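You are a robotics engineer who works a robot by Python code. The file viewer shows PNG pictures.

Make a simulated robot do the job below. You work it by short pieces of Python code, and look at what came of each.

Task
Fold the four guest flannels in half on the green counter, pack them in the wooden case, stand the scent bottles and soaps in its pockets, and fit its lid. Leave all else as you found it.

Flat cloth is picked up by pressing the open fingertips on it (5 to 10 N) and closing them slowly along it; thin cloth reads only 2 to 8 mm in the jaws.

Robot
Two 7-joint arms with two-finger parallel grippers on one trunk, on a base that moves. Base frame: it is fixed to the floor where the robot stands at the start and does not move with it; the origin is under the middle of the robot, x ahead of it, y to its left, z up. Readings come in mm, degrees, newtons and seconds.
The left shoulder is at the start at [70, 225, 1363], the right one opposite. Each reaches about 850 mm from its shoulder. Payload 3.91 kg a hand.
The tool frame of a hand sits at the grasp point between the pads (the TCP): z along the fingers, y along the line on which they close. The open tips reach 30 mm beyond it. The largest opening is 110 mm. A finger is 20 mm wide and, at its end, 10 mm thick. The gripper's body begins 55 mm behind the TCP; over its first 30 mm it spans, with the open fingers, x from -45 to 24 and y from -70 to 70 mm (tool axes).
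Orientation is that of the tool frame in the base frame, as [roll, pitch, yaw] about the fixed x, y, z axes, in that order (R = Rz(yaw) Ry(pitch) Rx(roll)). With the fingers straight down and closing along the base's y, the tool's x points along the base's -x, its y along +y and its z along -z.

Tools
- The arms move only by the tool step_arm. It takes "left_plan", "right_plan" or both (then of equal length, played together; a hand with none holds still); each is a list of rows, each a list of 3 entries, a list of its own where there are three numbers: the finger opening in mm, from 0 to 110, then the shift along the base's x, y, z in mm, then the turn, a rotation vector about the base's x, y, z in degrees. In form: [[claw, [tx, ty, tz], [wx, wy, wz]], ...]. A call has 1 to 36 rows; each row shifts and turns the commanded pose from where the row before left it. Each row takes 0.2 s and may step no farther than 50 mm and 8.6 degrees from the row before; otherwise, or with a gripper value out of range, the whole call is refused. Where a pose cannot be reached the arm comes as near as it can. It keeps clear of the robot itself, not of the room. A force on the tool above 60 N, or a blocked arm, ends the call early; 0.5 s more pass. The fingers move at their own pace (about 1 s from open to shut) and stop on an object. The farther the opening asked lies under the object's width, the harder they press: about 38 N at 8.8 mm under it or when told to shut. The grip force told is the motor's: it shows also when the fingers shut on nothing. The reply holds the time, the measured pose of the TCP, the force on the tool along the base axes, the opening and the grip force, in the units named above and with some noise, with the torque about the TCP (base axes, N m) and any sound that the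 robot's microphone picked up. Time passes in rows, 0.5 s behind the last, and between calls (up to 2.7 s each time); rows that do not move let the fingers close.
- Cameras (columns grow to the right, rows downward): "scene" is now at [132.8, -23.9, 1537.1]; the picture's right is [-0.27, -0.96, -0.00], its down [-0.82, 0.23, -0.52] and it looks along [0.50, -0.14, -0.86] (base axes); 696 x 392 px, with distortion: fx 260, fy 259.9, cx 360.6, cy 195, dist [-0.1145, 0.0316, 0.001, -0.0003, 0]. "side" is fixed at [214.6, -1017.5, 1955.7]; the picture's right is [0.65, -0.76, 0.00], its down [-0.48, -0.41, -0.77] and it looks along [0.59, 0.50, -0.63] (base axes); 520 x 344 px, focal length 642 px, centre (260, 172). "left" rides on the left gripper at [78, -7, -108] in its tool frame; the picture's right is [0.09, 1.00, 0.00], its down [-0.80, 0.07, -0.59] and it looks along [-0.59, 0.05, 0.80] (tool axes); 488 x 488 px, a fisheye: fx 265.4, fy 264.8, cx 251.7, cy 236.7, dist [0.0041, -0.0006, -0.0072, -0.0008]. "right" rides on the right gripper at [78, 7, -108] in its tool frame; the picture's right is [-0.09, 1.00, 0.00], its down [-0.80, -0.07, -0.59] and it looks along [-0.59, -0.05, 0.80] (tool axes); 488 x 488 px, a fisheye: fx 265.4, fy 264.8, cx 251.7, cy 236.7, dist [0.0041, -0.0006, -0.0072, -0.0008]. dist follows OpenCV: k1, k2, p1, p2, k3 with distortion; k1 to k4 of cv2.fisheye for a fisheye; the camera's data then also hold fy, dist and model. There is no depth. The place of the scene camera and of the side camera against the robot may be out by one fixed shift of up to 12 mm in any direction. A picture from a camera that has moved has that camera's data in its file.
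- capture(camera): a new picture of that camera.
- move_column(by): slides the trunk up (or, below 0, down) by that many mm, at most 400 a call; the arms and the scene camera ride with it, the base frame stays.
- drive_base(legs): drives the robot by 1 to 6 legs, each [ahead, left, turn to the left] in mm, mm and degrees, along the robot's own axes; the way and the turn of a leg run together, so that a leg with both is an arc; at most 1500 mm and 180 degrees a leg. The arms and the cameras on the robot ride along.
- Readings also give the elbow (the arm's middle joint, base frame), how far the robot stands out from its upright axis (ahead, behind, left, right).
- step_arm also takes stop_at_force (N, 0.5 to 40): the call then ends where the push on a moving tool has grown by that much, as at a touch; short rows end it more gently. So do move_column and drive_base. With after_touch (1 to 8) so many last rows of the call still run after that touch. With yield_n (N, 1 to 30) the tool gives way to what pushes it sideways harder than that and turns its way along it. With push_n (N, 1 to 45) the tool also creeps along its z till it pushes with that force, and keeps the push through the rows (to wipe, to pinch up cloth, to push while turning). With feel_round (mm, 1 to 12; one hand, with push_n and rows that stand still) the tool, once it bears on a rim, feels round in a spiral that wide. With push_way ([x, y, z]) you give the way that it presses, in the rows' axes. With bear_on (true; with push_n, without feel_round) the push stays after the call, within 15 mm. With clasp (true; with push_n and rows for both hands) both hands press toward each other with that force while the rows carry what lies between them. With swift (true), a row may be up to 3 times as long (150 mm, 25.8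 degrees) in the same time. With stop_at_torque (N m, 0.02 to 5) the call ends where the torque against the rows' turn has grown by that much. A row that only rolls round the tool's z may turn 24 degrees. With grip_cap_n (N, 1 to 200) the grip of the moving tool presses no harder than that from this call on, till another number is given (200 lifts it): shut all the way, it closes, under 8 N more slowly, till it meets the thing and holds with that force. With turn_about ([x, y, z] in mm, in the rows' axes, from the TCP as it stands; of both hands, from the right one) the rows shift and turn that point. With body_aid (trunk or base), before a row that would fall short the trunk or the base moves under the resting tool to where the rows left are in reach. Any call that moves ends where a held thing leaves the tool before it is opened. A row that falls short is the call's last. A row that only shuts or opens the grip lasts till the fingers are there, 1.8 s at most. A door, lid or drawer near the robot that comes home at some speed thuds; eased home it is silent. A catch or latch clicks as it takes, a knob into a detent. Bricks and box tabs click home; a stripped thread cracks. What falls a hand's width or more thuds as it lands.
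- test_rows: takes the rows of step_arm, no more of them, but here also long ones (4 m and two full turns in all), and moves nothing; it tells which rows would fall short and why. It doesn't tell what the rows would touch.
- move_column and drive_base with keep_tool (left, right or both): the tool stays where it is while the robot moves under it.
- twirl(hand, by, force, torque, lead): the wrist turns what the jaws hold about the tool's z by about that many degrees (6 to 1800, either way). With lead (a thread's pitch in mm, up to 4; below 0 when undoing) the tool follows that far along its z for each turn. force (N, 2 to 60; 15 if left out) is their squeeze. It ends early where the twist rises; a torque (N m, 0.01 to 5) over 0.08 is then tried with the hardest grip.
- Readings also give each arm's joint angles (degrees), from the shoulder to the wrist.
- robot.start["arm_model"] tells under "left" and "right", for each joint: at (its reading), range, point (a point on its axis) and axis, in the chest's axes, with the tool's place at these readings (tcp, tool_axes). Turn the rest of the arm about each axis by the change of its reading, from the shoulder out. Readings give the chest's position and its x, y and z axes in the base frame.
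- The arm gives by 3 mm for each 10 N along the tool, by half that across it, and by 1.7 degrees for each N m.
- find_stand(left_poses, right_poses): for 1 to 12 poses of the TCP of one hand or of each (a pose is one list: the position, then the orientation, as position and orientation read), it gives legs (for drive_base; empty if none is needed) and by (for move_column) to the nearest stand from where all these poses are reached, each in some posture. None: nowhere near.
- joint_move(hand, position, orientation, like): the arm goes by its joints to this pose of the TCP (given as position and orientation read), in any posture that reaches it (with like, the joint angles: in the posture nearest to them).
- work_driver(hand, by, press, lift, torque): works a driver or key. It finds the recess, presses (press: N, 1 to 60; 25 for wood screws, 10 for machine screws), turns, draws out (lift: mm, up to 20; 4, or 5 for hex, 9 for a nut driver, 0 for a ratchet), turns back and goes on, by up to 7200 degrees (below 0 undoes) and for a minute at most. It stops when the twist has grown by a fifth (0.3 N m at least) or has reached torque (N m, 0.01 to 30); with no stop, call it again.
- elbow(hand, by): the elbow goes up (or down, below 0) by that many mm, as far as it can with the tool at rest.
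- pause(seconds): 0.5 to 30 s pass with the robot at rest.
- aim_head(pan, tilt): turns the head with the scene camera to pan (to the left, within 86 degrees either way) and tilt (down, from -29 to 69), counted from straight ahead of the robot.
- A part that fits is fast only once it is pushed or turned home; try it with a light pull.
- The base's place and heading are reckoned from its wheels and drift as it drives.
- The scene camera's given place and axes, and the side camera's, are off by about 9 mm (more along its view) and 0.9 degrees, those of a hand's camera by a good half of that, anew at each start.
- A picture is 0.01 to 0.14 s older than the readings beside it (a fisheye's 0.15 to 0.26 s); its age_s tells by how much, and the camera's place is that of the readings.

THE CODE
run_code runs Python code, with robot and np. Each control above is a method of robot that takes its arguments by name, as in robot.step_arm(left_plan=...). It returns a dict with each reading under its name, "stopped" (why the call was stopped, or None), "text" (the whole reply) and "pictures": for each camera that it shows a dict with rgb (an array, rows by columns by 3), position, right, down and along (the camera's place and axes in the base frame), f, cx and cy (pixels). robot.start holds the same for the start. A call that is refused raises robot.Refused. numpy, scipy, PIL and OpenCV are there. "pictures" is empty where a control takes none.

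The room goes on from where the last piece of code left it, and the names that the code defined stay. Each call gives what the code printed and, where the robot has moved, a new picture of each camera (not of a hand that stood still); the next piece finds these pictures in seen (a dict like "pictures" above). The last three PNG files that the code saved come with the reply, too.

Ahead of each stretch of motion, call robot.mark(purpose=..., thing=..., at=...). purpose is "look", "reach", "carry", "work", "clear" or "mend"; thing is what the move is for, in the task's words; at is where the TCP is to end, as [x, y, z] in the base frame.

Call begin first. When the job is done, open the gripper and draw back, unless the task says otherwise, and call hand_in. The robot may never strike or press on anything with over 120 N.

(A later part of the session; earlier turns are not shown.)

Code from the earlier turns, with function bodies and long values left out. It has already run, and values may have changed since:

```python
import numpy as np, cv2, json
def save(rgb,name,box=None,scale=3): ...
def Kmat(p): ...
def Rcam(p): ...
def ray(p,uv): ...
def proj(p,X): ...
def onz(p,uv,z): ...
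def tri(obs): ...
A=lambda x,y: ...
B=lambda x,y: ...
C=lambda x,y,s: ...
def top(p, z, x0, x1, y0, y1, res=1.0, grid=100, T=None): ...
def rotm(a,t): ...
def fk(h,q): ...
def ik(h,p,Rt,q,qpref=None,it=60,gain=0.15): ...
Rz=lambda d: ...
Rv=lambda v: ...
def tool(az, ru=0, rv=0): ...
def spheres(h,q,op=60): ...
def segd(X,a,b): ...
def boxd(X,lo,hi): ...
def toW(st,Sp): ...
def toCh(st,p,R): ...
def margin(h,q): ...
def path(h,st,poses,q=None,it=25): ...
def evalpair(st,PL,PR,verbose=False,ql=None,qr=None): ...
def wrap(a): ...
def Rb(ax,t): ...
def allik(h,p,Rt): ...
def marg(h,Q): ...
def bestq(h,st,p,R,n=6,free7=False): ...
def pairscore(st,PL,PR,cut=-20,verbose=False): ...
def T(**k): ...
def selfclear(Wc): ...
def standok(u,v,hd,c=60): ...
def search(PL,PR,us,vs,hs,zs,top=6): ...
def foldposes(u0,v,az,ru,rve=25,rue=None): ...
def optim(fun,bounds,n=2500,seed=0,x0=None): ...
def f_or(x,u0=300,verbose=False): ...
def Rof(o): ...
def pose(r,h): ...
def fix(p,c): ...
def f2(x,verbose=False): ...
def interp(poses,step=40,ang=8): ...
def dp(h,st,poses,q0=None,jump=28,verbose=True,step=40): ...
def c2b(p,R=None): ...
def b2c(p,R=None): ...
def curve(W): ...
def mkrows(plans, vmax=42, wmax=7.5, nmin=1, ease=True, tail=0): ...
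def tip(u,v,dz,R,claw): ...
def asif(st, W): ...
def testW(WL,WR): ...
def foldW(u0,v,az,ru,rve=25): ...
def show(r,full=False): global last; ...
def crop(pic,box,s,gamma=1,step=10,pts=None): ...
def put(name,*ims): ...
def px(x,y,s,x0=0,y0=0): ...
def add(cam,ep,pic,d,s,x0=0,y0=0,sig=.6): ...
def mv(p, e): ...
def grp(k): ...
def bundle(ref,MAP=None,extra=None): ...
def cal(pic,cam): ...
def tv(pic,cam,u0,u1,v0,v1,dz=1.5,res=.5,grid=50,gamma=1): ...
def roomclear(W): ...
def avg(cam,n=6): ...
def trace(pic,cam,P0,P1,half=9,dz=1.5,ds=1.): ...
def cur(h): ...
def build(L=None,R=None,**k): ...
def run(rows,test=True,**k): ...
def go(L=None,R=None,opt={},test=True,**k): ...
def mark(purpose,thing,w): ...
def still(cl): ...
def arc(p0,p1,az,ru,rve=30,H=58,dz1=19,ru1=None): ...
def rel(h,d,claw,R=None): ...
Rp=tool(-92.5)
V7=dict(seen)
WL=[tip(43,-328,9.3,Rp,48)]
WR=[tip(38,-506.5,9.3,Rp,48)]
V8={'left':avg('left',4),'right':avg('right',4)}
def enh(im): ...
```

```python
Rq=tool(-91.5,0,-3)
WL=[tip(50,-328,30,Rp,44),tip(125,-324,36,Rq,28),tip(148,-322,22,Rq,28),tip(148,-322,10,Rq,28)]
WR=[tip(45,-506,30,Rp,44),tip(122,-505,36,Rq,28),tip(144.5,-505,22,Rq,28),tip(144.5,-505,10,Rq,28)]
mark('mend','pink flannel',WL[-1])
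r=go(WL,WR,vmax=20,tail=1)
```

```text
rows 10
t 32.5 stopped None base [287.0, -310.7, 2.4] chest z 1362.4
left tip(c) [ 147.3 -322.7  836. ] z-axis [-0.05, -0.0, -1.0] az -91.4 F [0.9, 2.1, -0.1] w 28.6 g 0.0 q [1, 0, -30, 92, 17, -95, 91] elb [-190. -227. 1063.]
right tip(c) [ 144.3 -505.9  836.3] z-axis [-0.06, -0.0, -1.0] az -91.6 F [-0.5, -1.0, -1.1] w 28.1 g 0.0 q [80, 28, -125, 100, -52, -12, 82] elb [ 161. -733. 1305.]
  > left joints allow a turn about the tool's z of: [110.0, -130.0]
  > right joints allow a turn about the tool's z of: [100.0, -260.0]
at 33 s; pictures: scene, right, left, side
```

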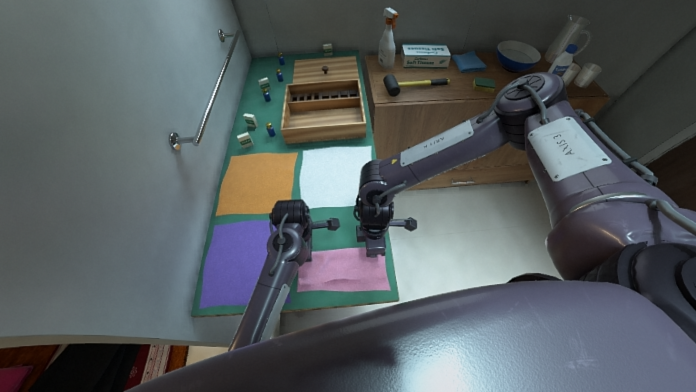

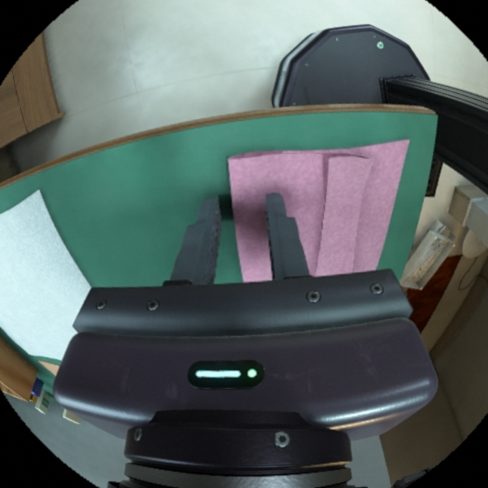

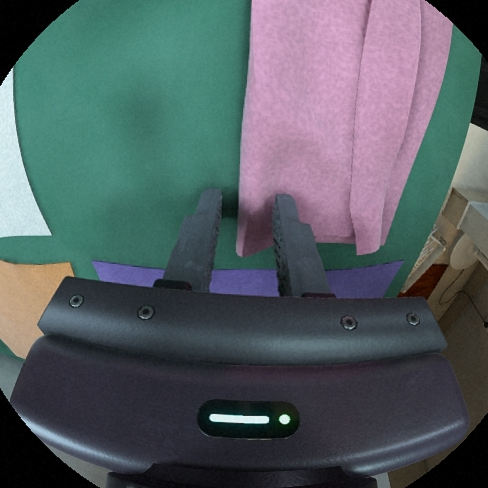

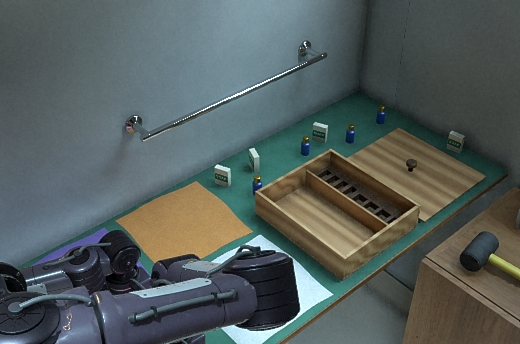

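```python
pl=[[28,[0,0,-2],[0,0,0]]]+still([28]*3)
r=run(dict(left_plan=pl,right_plan=pl),test=False,push_n=5);print(r['left_torque'],r['right_torque'])
V9={'left':avg('left',2),'right':avg('right',2)}
put('a.png',enh(tv(V9['left'],'left',10,200,-460,-270,dz=7,res=.25,grid=20)),enh(tv(V9['right'],'right',10,200,-560,-400,dz=7,res=.25,grid=20)))
```

```text
t 33.5 stopped None base [287.0, -310.7, 2.4] chest z 1362.6
left tip(c) [ 147.8 -322.2  831.4] z-axis [-0.05, -0.0, -1.0] az -91.5 F [0.3, 2.2, 6.3] w 28.7 g 0.2 q [1, 0, -30, 91, 17, -94, 90] elb [-189. -227. 1063.]
right tip(c) [ 145.  -505.3  831.3] z-axis [-0.05, -0.0, -1.0] az -91.6 F [1.1, -2.0, 7.3] w 28.1 g 0.1 q [80, 27, -125, 98, -52, -12, 82] elb [ 160. -731. 1302.]
  > left joints allow a turn about the tool's z of: [130.0, -130.0]
  > right joints allow a turn about the tool's z of: [100.0, -260.0]
[0.14, 0.14, 0.27] [0.07, 0.15, 0.01]
at 34 s; pictures: scene, right, left, side, a.png
```

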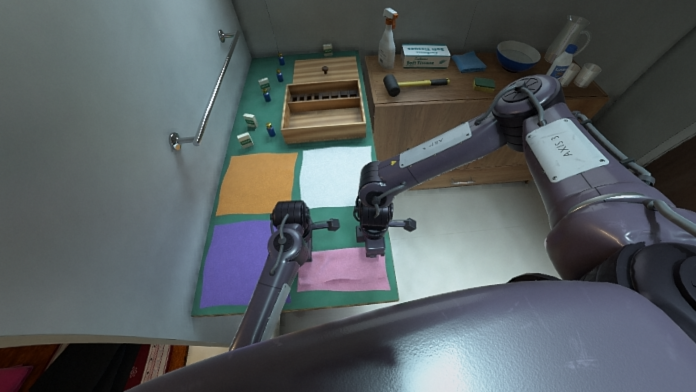

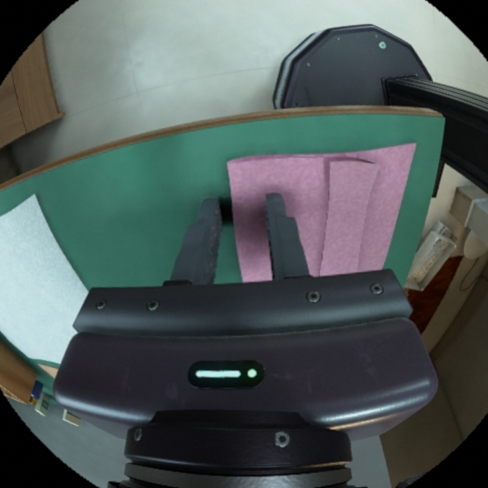

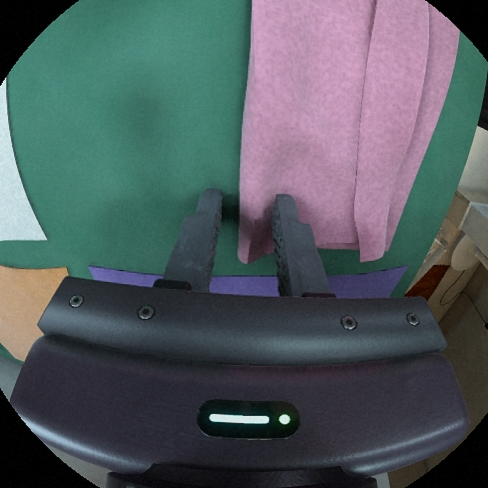

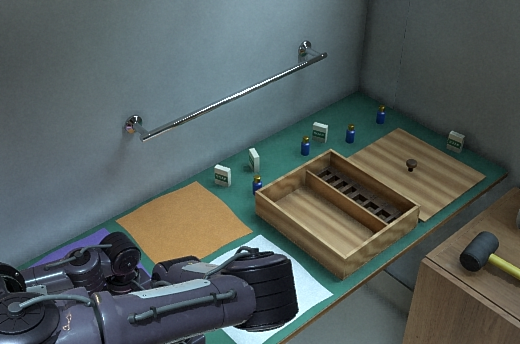

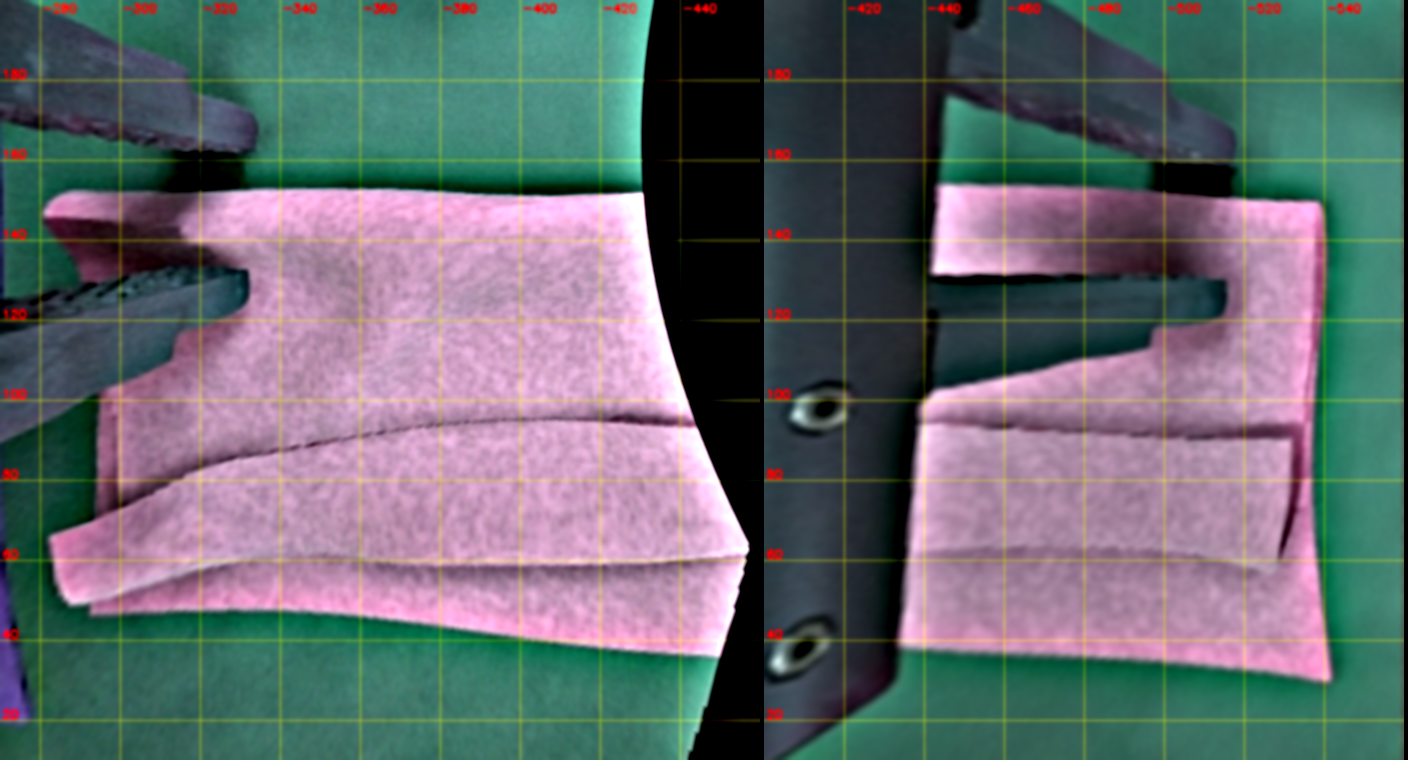

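```python
def pinchrows(w0,shift,az=0,step=5):
    ws=list(np.arange(w0-step,11,-step))+[6,0];d=c2b([np.cos(np.radians(az)),np.sin(np.radians(az)),0])-c2b([0,0,0]);out=[];prev=w0
    for w in ws:
        f=(prev-max(w,2.5))/(w0-2.5);prev=max(w,2.5)
        out.append([float(w),(d*shift*f).round(3).tolist(),[0,0,0]])
        if abs(shift)>0:out.append([float(w),(d*0.001).tolist(),[0,0,0]])
    return out+still([0,0])
r=run(dict(left_plan=pinchrows(28,15),right_plan=pinchrows(28,-4)),test=False,push_n=5)
V10={'left':avg('left',2),'right':avg('right',2)}
put('a.png',enh(tv(V10['left'],'left',10,200,-460,-270,dz=5,res=.25,grid=20)),enh(tv(V10['right'],'right',10,200,-560,-400,dz=5,res=.25,grid=20)))
```

```text
t 36.2 stopped None base [287.0, -310.7, 2.4] chest z 1362.4
left tip(c) [ 160.8 -322.4  832.1] z-axis [-0.05, -0.01, -1.0] az -91.5 F [-2.1, 0.9, 3.8] w 2.2 g 37.8 q [3, -2, -29, 88, 16, -94, 90] elb [-177. -233. 1064.]
right tip(c) [ 140.2 -504.5  831.8] z-axis [-0.06, -0.0, -1.0] az -91.6 F [0.4, 0.5, 6.5] w 6.0 g 27.9 q [79, 27, -125, 99, -52, -12, 82] elb [ 160. -732. 1301.]
  > left joints allow a turn about the tool's z of: [130.0, -140.0]
  > right joints allow a turn about the tool's z of: [100.0, -260.0]
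at 36 s; pictures: scene, right, left, side, a.png
```

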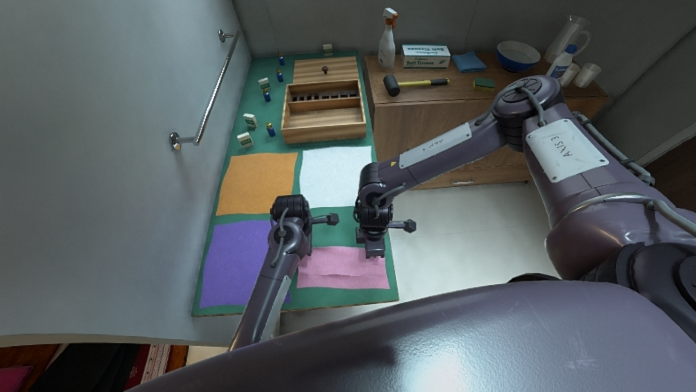

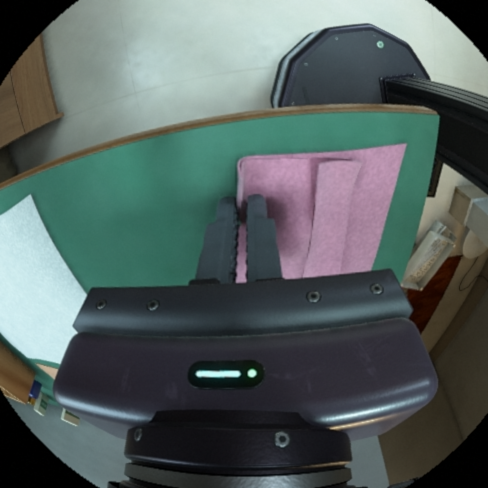

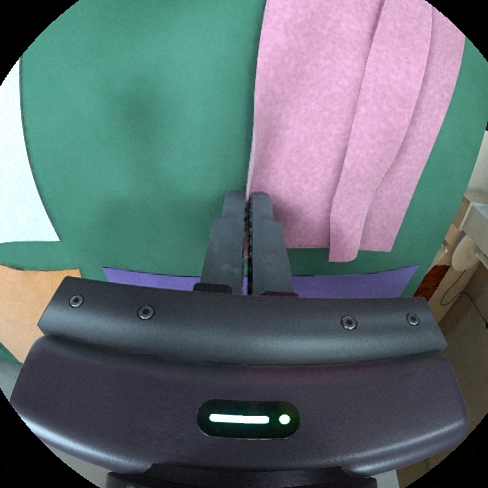

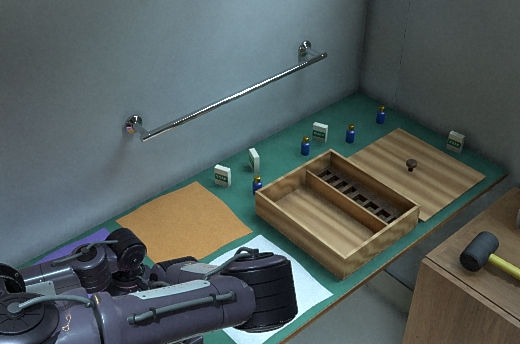

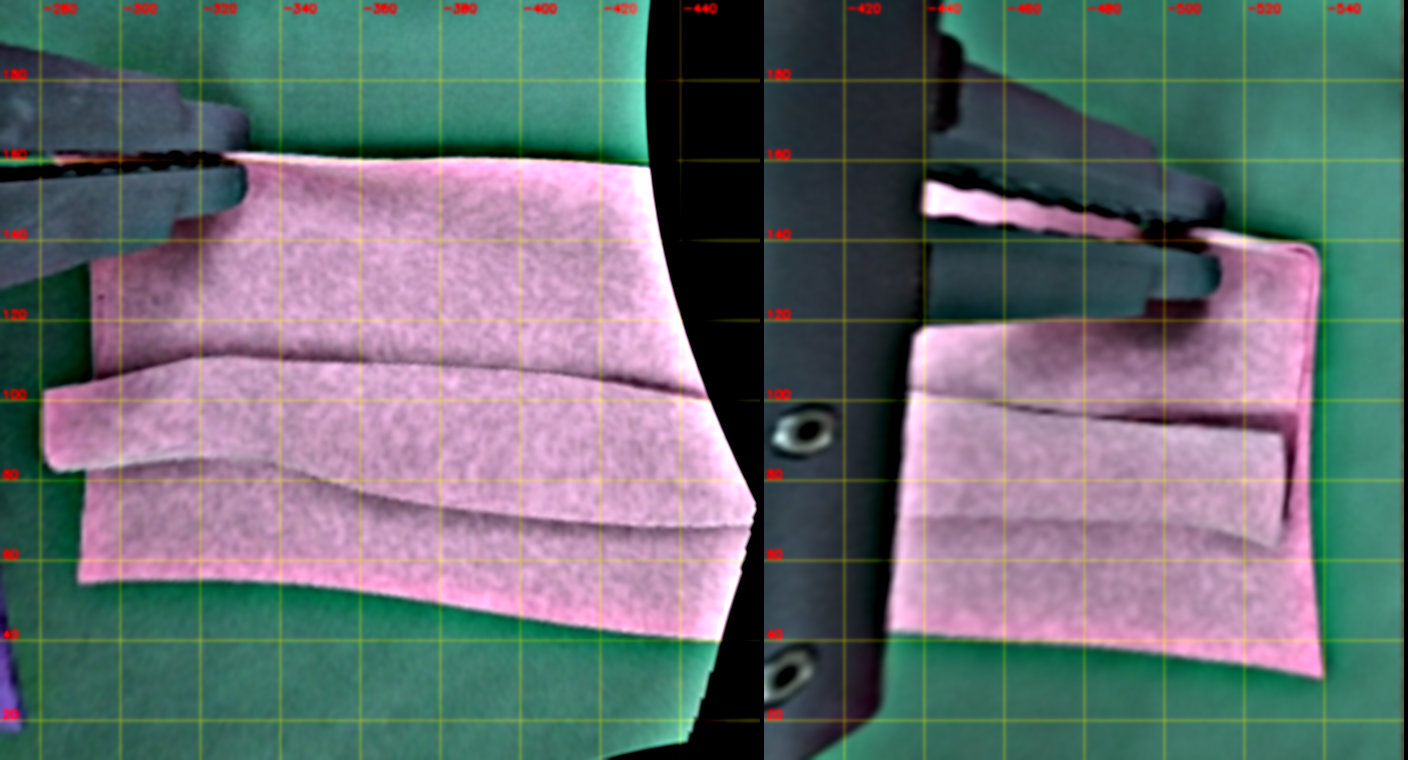

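```python
ZC=830.
Rp=tool(-92)
WL=[tip(152,-322,45,Rp,0),tip(143,-322,100,Rp,0),tip(143,-322,136,Rp,0)]
WR=[tip(137,-504.5,45,Rp,0),tip(133,-504.5,100,Rp,0),tip(135,-504.5,136,Rp,0)]
mark('mend','pink flannel',WL[-1])
r=go(WL,WR,vmax=22,tail=2)
```

```text
rows 10
t 38.5 stopped None base [287.0, -310.7, 2.4] chest z 1362.7
left tip(c) [ 144.3 -321.6  964.1] z-axis [0.0, 0.0, -1.0] az -91.6 F [1.3, 2.6, 0.0] w 2.2 g 37.6 q [5, 6, -35, 111, 18, -113, 95] elb [-172. -196. 1066.]
right tip(c) [ 135.2 -505.5  963.8] z-axis [0.0, 0.0, -1.0] az -91.7 F [-1.3, -1.0, -0.2] w 2.4 g 14.3 q [94, 35, -117, 120, -67, -9, 95] elb [ 156. -767. 1373.]
  > left joints allow a turn about the tool's z of: [70.0, -80.0]
  > right joints allow a turn about the tool's z of: [80.0, -280.0]
at 39 s; pictures: scene, right, left, side
```

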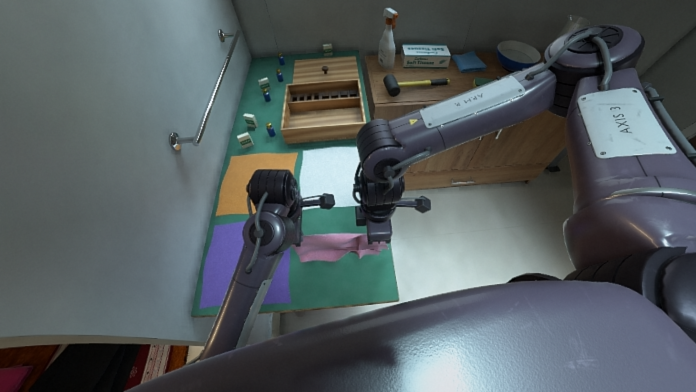

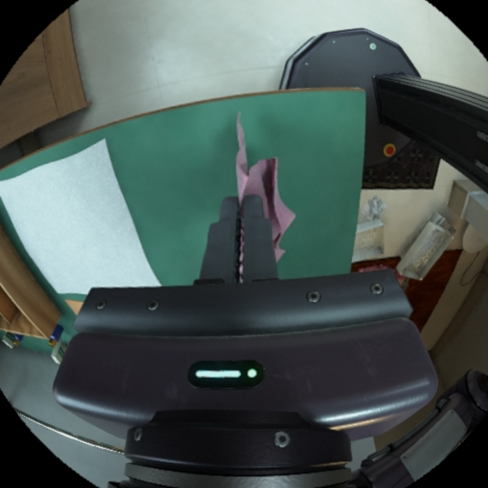

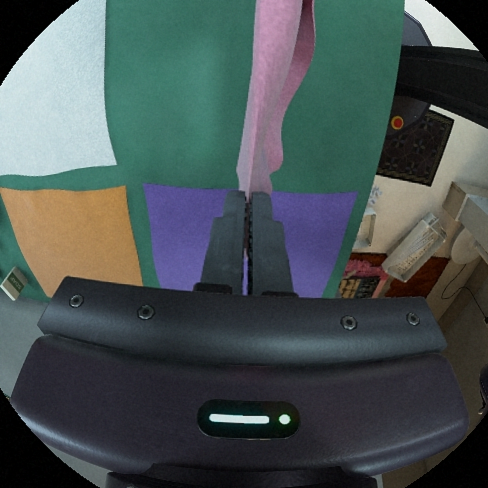

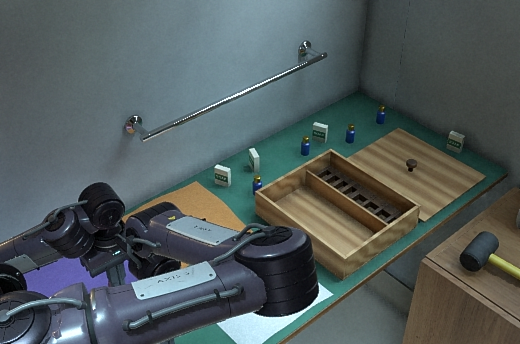

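```python
V11={k:avg(k,3) for k in('left','right','scene')}
put('a.png',crop(V11['left'],(200,0,350,230),4),crop(V11['right'],(200,90,330,300),5))
put('b.png',crop(V11['scene'],(270,200,420,290),9))
```

```text
at 40 s; pictures: a.png, b.png
```

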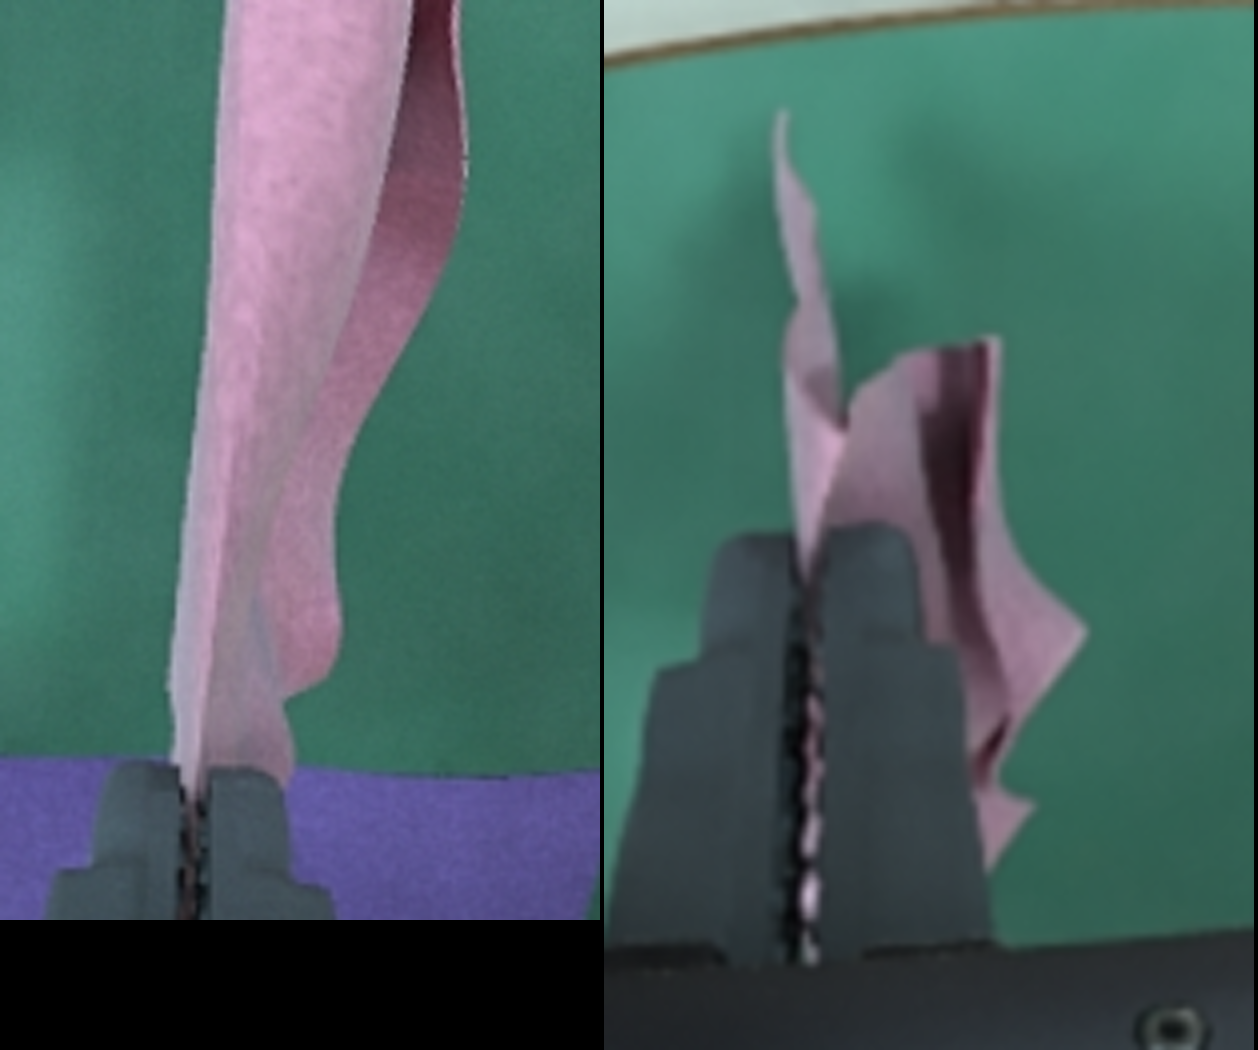

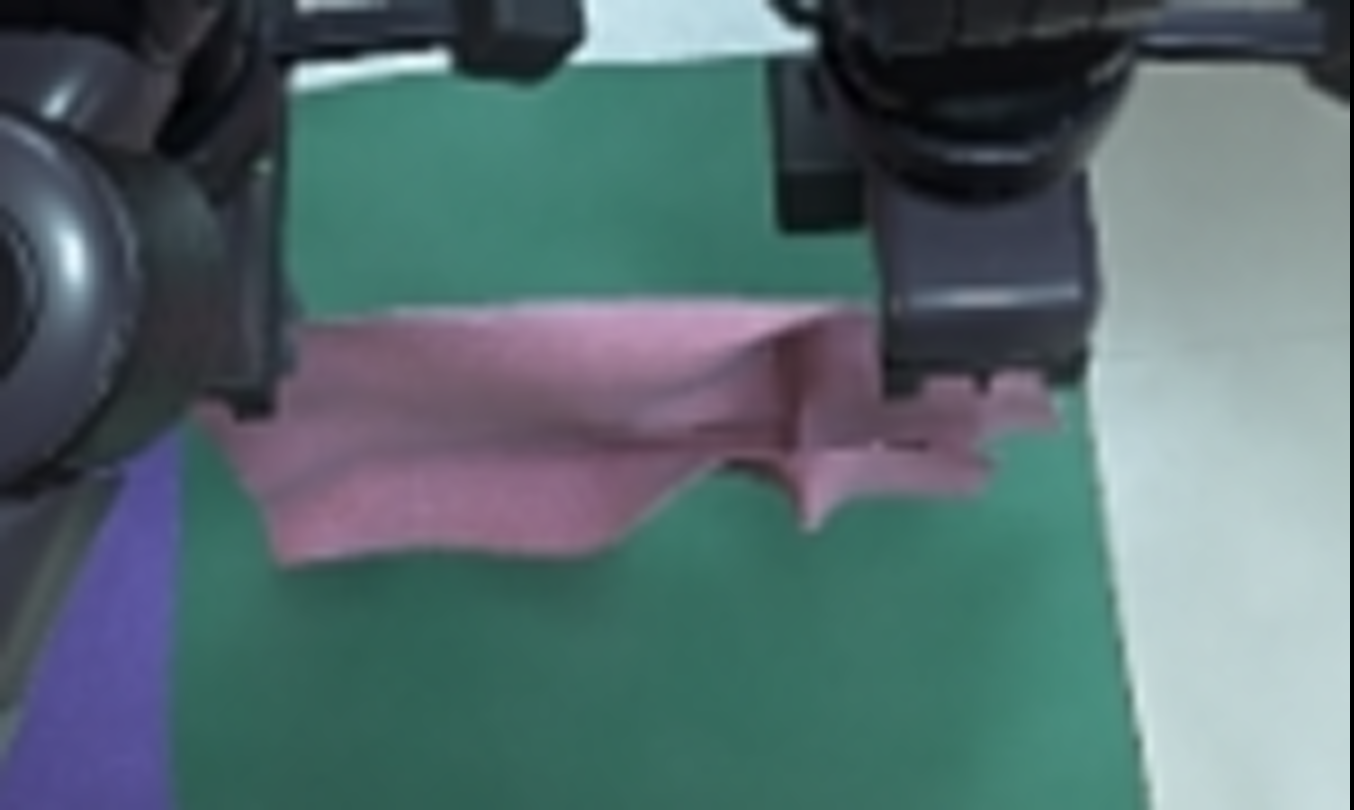

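```python
du=c2b([1,0,0])-c2b([0,0,0]);dv=c2b([0,1,0])-c2b([0,0,0])
pl=[[0,(du*a+[0,0,b]).round(2).tolist(),[0,0,0]] for a,b in((40,0),(-48,0),(48,0),(-40,0))]+still([0]*4)
r=run(dict(left_plan=pl,right_plan=pl))
V12={k:avg(k,3) for k in('left','right','scene')}
put('a.png',crop(V12['left'],(200,0,350,230),4),crop(V12['right'],(200,90,330,300),5))
put('b.png',crop(V12['scene'],(270,200,420,290),9))
```

```text
t 41.7 stopped None base [287.0, -310.7, 2.4] chest z 1360.3
left tip(c) [ 144.1 -321.7  964. ] z-axis [0.01, 0.0, -1.0] az -91.6 F [1.1, 0.7, -1.0] w 2.2 g 37.7 q [6, 5, -35, 111, 18, -114, 95] elb [-172. -196. 1064.]
right tip(c) [ 135.1 -505.6  964. ] z-axis [0.0, 0.0, -1.0] az -91.7 F [0.5, 0.3, -0.8] w 2.4 g 14.4 q [95, 35, -117, 120, -66, -8, 96] elb [ 156. -766. 1375.]
  > left joints allow a turn about the tool's z of: [70.0, -80.0]
  > right joints allow a turn about the tool's z of: [80.0, -280.0]
at 43 s; pictures: scene, side, a.png, b.png
```

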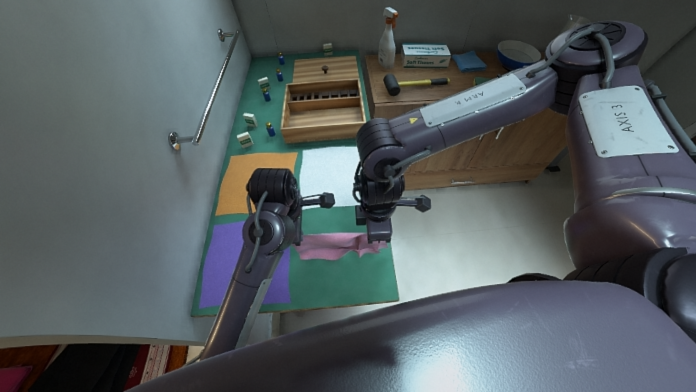

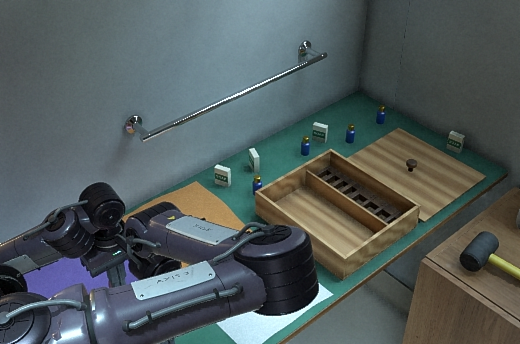

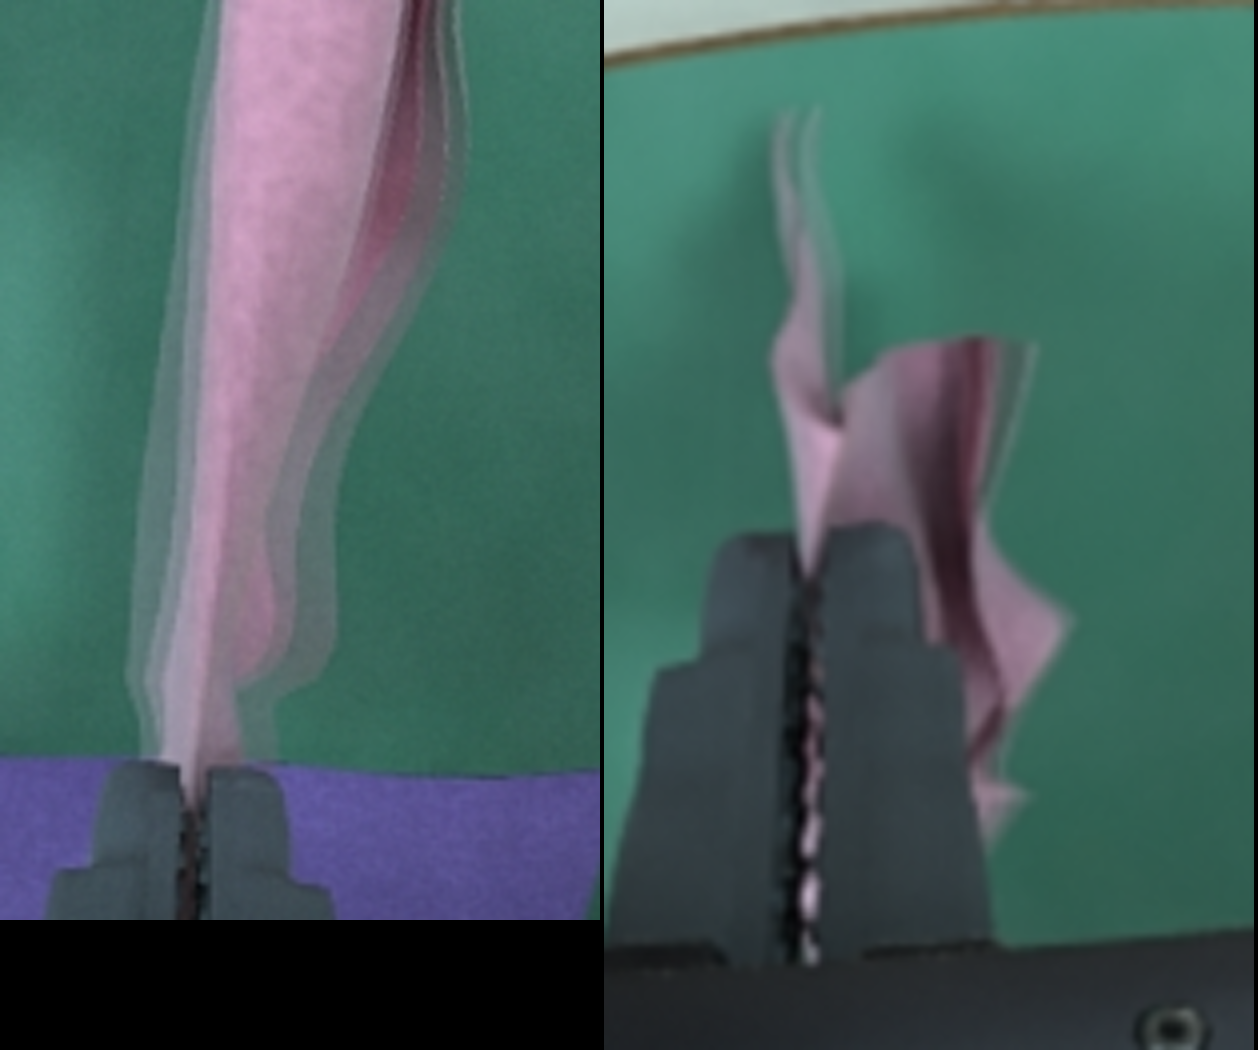

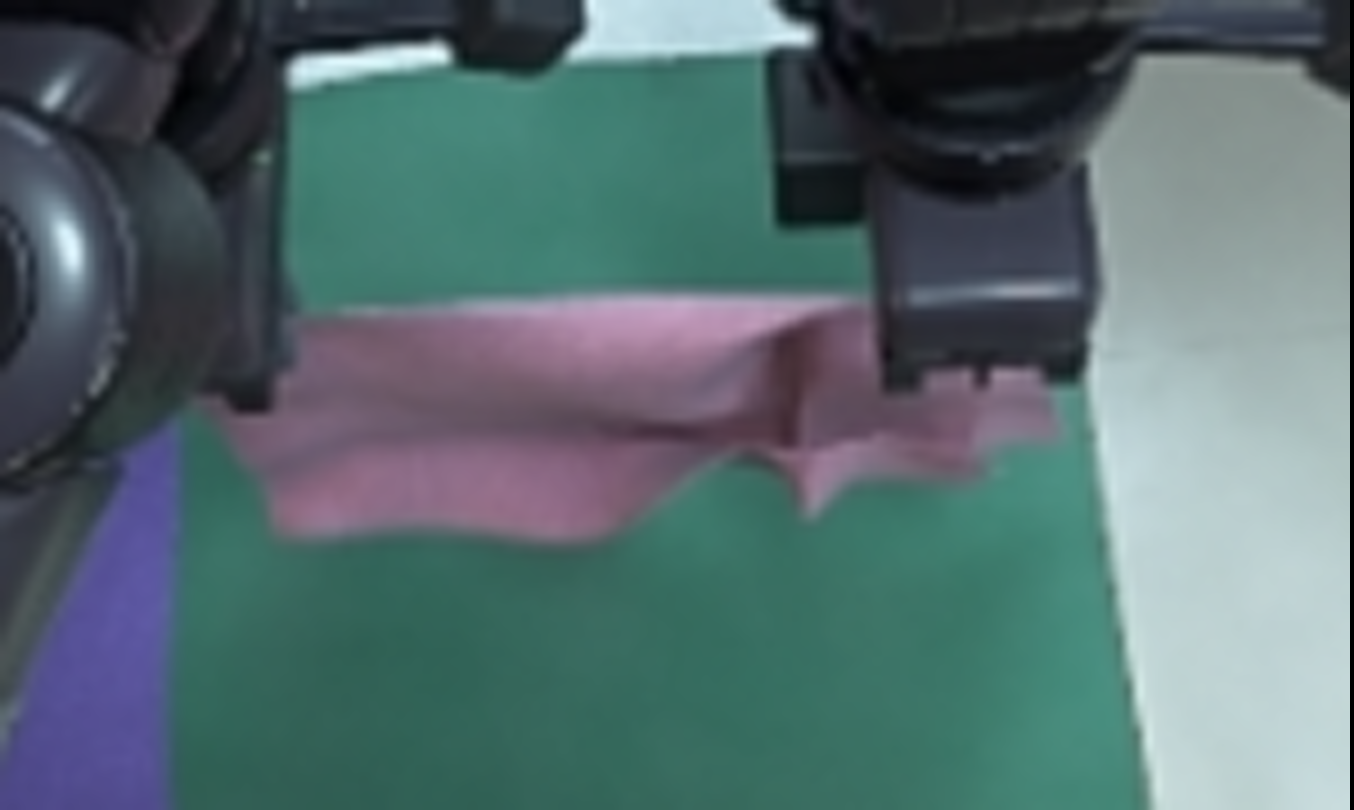

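```python
V13={k:avg(k,4) for k in('left','right','scene','side')}
def tc(*obs):
    X,e=tri([(cal(p,c),uv) for p,c,uv in obs]);return b2c(X).round(1)-[0,0,ZC],e
print('peak',tc((V11['right'],'right',px(1088-604,630,5,200,90)),(V11['scene'],'scene',px(810,530,9,270,200))))
print('hem corner',tc((V11['right'],'right',px(998-604,338,5,200,90)),(V11['scene'],'scene',px(990,462,9,270,200))))
print('bottom corner',tc((V11['right'],'right',px(783-604,110,5,200,90)),(V11['scene'],'scene',px(1058,425,9,270,200))))
print('2nd peak',tc((V11['right'],'right',px(1035-604,803,5,200,90)),(V11['scene'],'scene',px(590,552,9,270,200))))
put('a.png',crop(V13['left'],(200,0,350,230),5),crop(V13['right'],(200,90,330,300),6,.8))
im=crop(V13['scene'],(285,215,405,280),12).astype(np.float32);b=cv2.GaussianBlur(im,(0,0),14)
put('b.png',np.clip(im+1.2*(im-b),0,255).astype(np.uint8))
```

```text
peak (array([  95.7, -464.9,   84.4]), [0.2, 0.2])
hem corner (array([ 108.8, -518.5,   85.4]), [2.0, 2.0])
bottom corner (array([ 140.1, -547.4,   24.1]), [1.7, 1.7])
2nd peak (array([ 104.5, -401.3,   53.8]), [0.4, 0.4])
at 44 s; pictures: a.png, b.png
```

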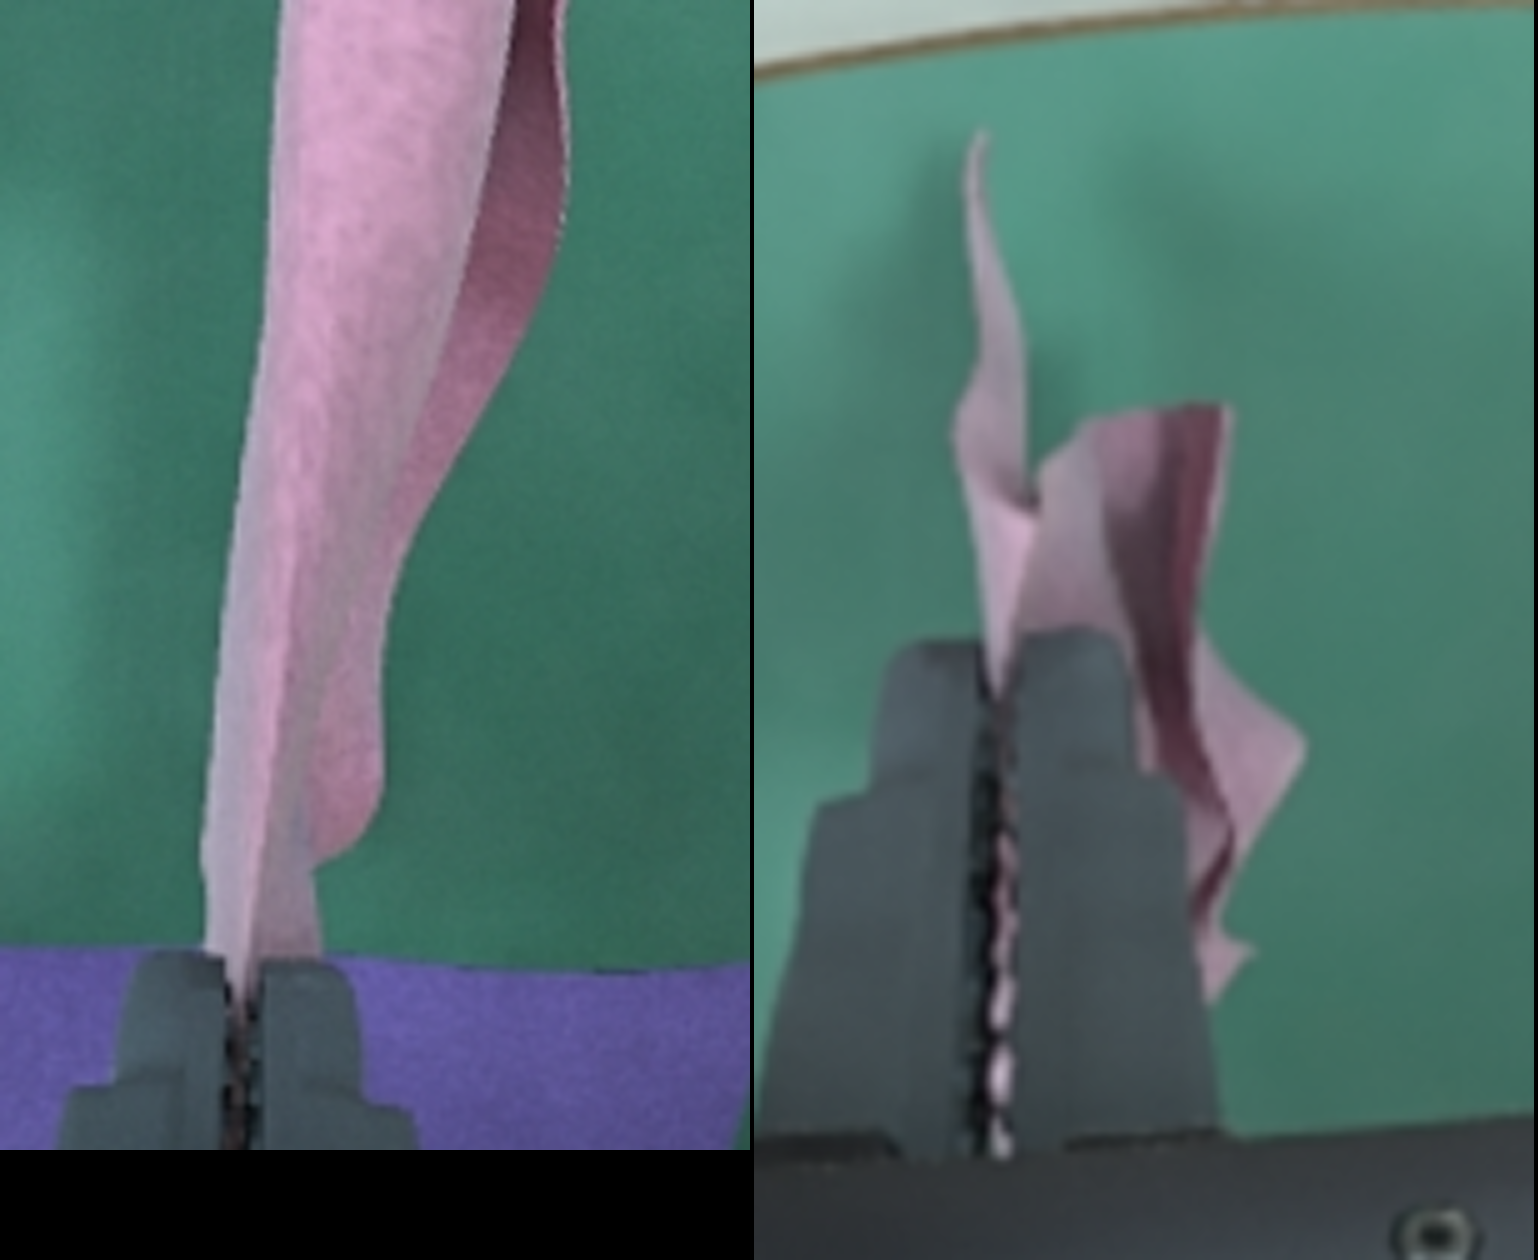

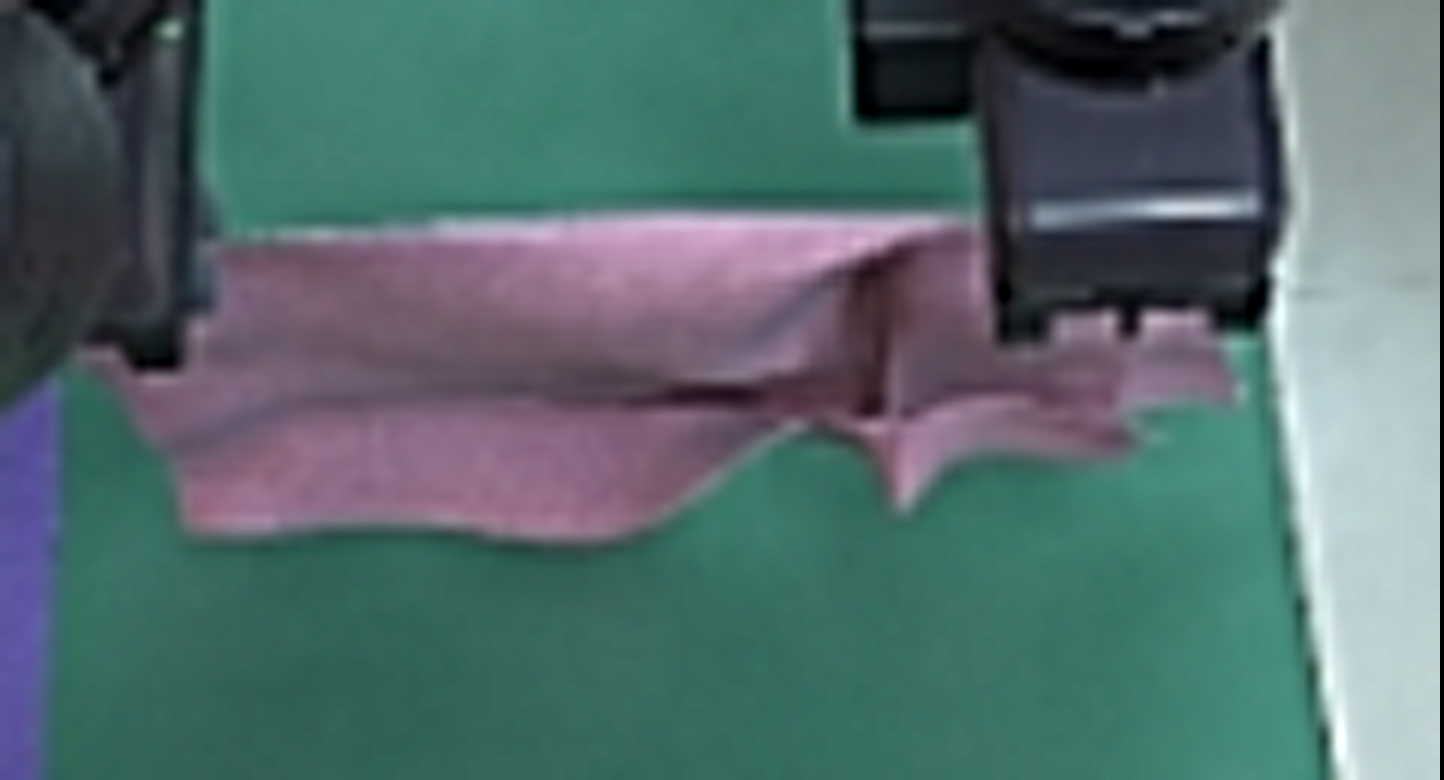

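```python
def lay(u0,v,az,ru=0,rve=-20,dz1=9,L=120,dv=0):
    return [tip(u0+L*f,v+dv*f,dz,tool(az,ru,rve*g),0) for f,dz,g in((.26,114,.1),(.56,93,.35),(.83,56,.7),(.97,22+dz1-9,.95),(1,dz1,1))]
WL=lay(143,-322,-91);WR=lay(138,-506,-91,L=123)
mark('work','pink flannel',WL[-1])
r=go(WL,WR,vmax=22,tail=1)
```

```text
rows 12
NOT RUN: left hand would fall short: row 7, 9, 10, 11 (row 7: the arm would meet the robot's body; short by 11.0 mm and 1.0 degrees; another posture of the arm reaches the last pose; with body_aid the robot looks for a place from which the rows are in reach)
at 44 s; pictures: scene, side
```

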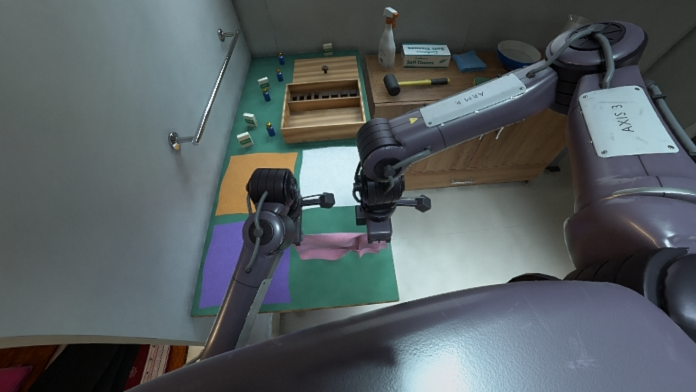

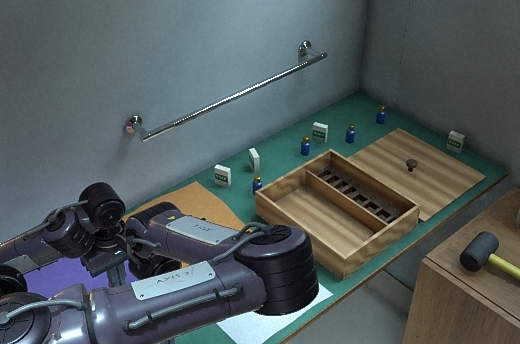

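```python
for rve in(-15,-12,-8,0):
    for L in(120,105):
        print(rve,L,T(**build(lay(143,-322,-91,rve=rve,L=L),lay(138,-506,-91,rve=rve,L=L+3),vmax=22))[:200])
```

```text
-15 120 left hand would fall short: row 7, 8, 9, 10 (row 7: the arm would meet the robot's body; short by 22.0 mm and 2.0 degrees; another posture of the arm reaches the last pose; with body_aid the robot loo
-15 105 left hand would fall short: row 7, 8, 9, 10 (row 7: the arm would meet the robot's body; short by 11.0 mm and 1.0 degrees; another posture of the arm reaches the last pose; with body_aid the robot loo
-12 120 left hand would fall short: row 7, 8, 9, 10 (row 7: the arm would meet the robot's body; short by 16.0 mm and 1.0 degrees; another posture of the arm reaches the last pose; with body_aid the robot loo
-12 105 left hand would fall short: row 7, 8, 9, 10 (row 7: the arm would meet the robot's body; short by 7.0 mm and 1.0 degrees; another posture of the arm reaches the last pose; with body_aid the robot look
-8 120 left hand would fall short: row 7, 8, 9, 10 (row 7: the arm would meet the robot's body; short by 6.0 mm and 0.0 degrees; another posture of the arm reaches the last pose; with body_aid the robot look
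-8 105 left hand would fall short: row 8, 9, 10 (row 8: the arm would meet the robot's body; short by 16.0 mm and 1.0 degrees; another posture of the arm reaches the last pose; with body_aid the robot looks 
0 120 every row is in reach
0 105 every row is in reach
at 44 s; pictures: scene, side
```

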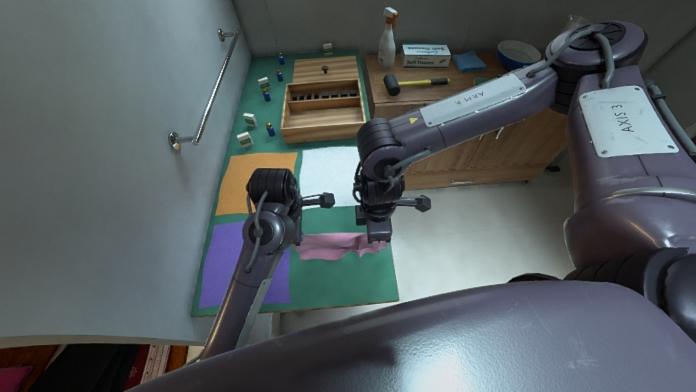

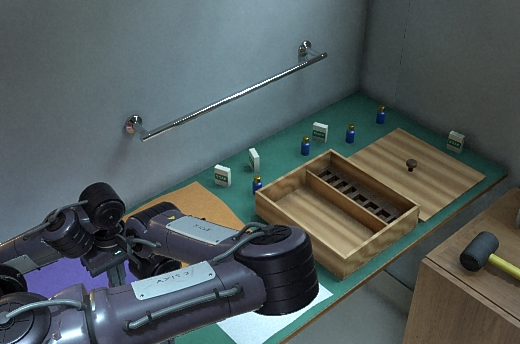

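```python
WL=lay(143,-322,-91,rve=0,L=117,dz1=8);WR=lay(138,-506,-91,rve=0,L=120,dz1=8)
mark('work','pink flannel',WL[-1])
r=go(WL,WR,vmax=20,tail=2)
V14={k:avg(k,2) for k in('left','right','scene')}
put('a.png',enh(tv(V14['left'],'left',100,300,-460,-270,dz=3,res=.3,grid=20)),enh(tv(V14['right'],'right',100,300,-560,-400,dz=3,res=.3,grid=20)))
put('b.png',crop(V14['scene'],(280,190,400,270),10))
```

```text
rows 13
t 47.8 stopped None base [287.0, -310.7, 2.4] chest z 1362.7
left tip(c) [ 260.4 -322.1  838.9] z-axis [0.0, 0.01, -1.0] az -91.1 F [0.5, 1.4, 2.8] w 2.2 g 37.6 q [18, -8, -23, 69, 3, -89, 99] elb [ -95. -247. 1088.]
right tip(c) [ 258.1 -505.1  839.5] z-axis [-0.0, 0.0, -1.0] az -91.1 F [-1.6, -0.4, 4.7] w 2.5 g 14.4 q [81, 24, -123, 80, -53, -2, 70] elb [ 165. -715. 1309.]
  > left joints allow a turn about the tool's z of: [360.0, 0.0]
  > right joints allow a turn about the tool's z of: [120.0, -250.0]
at 48 s; pictures: scene, right, left, side, a.png, b.png
```

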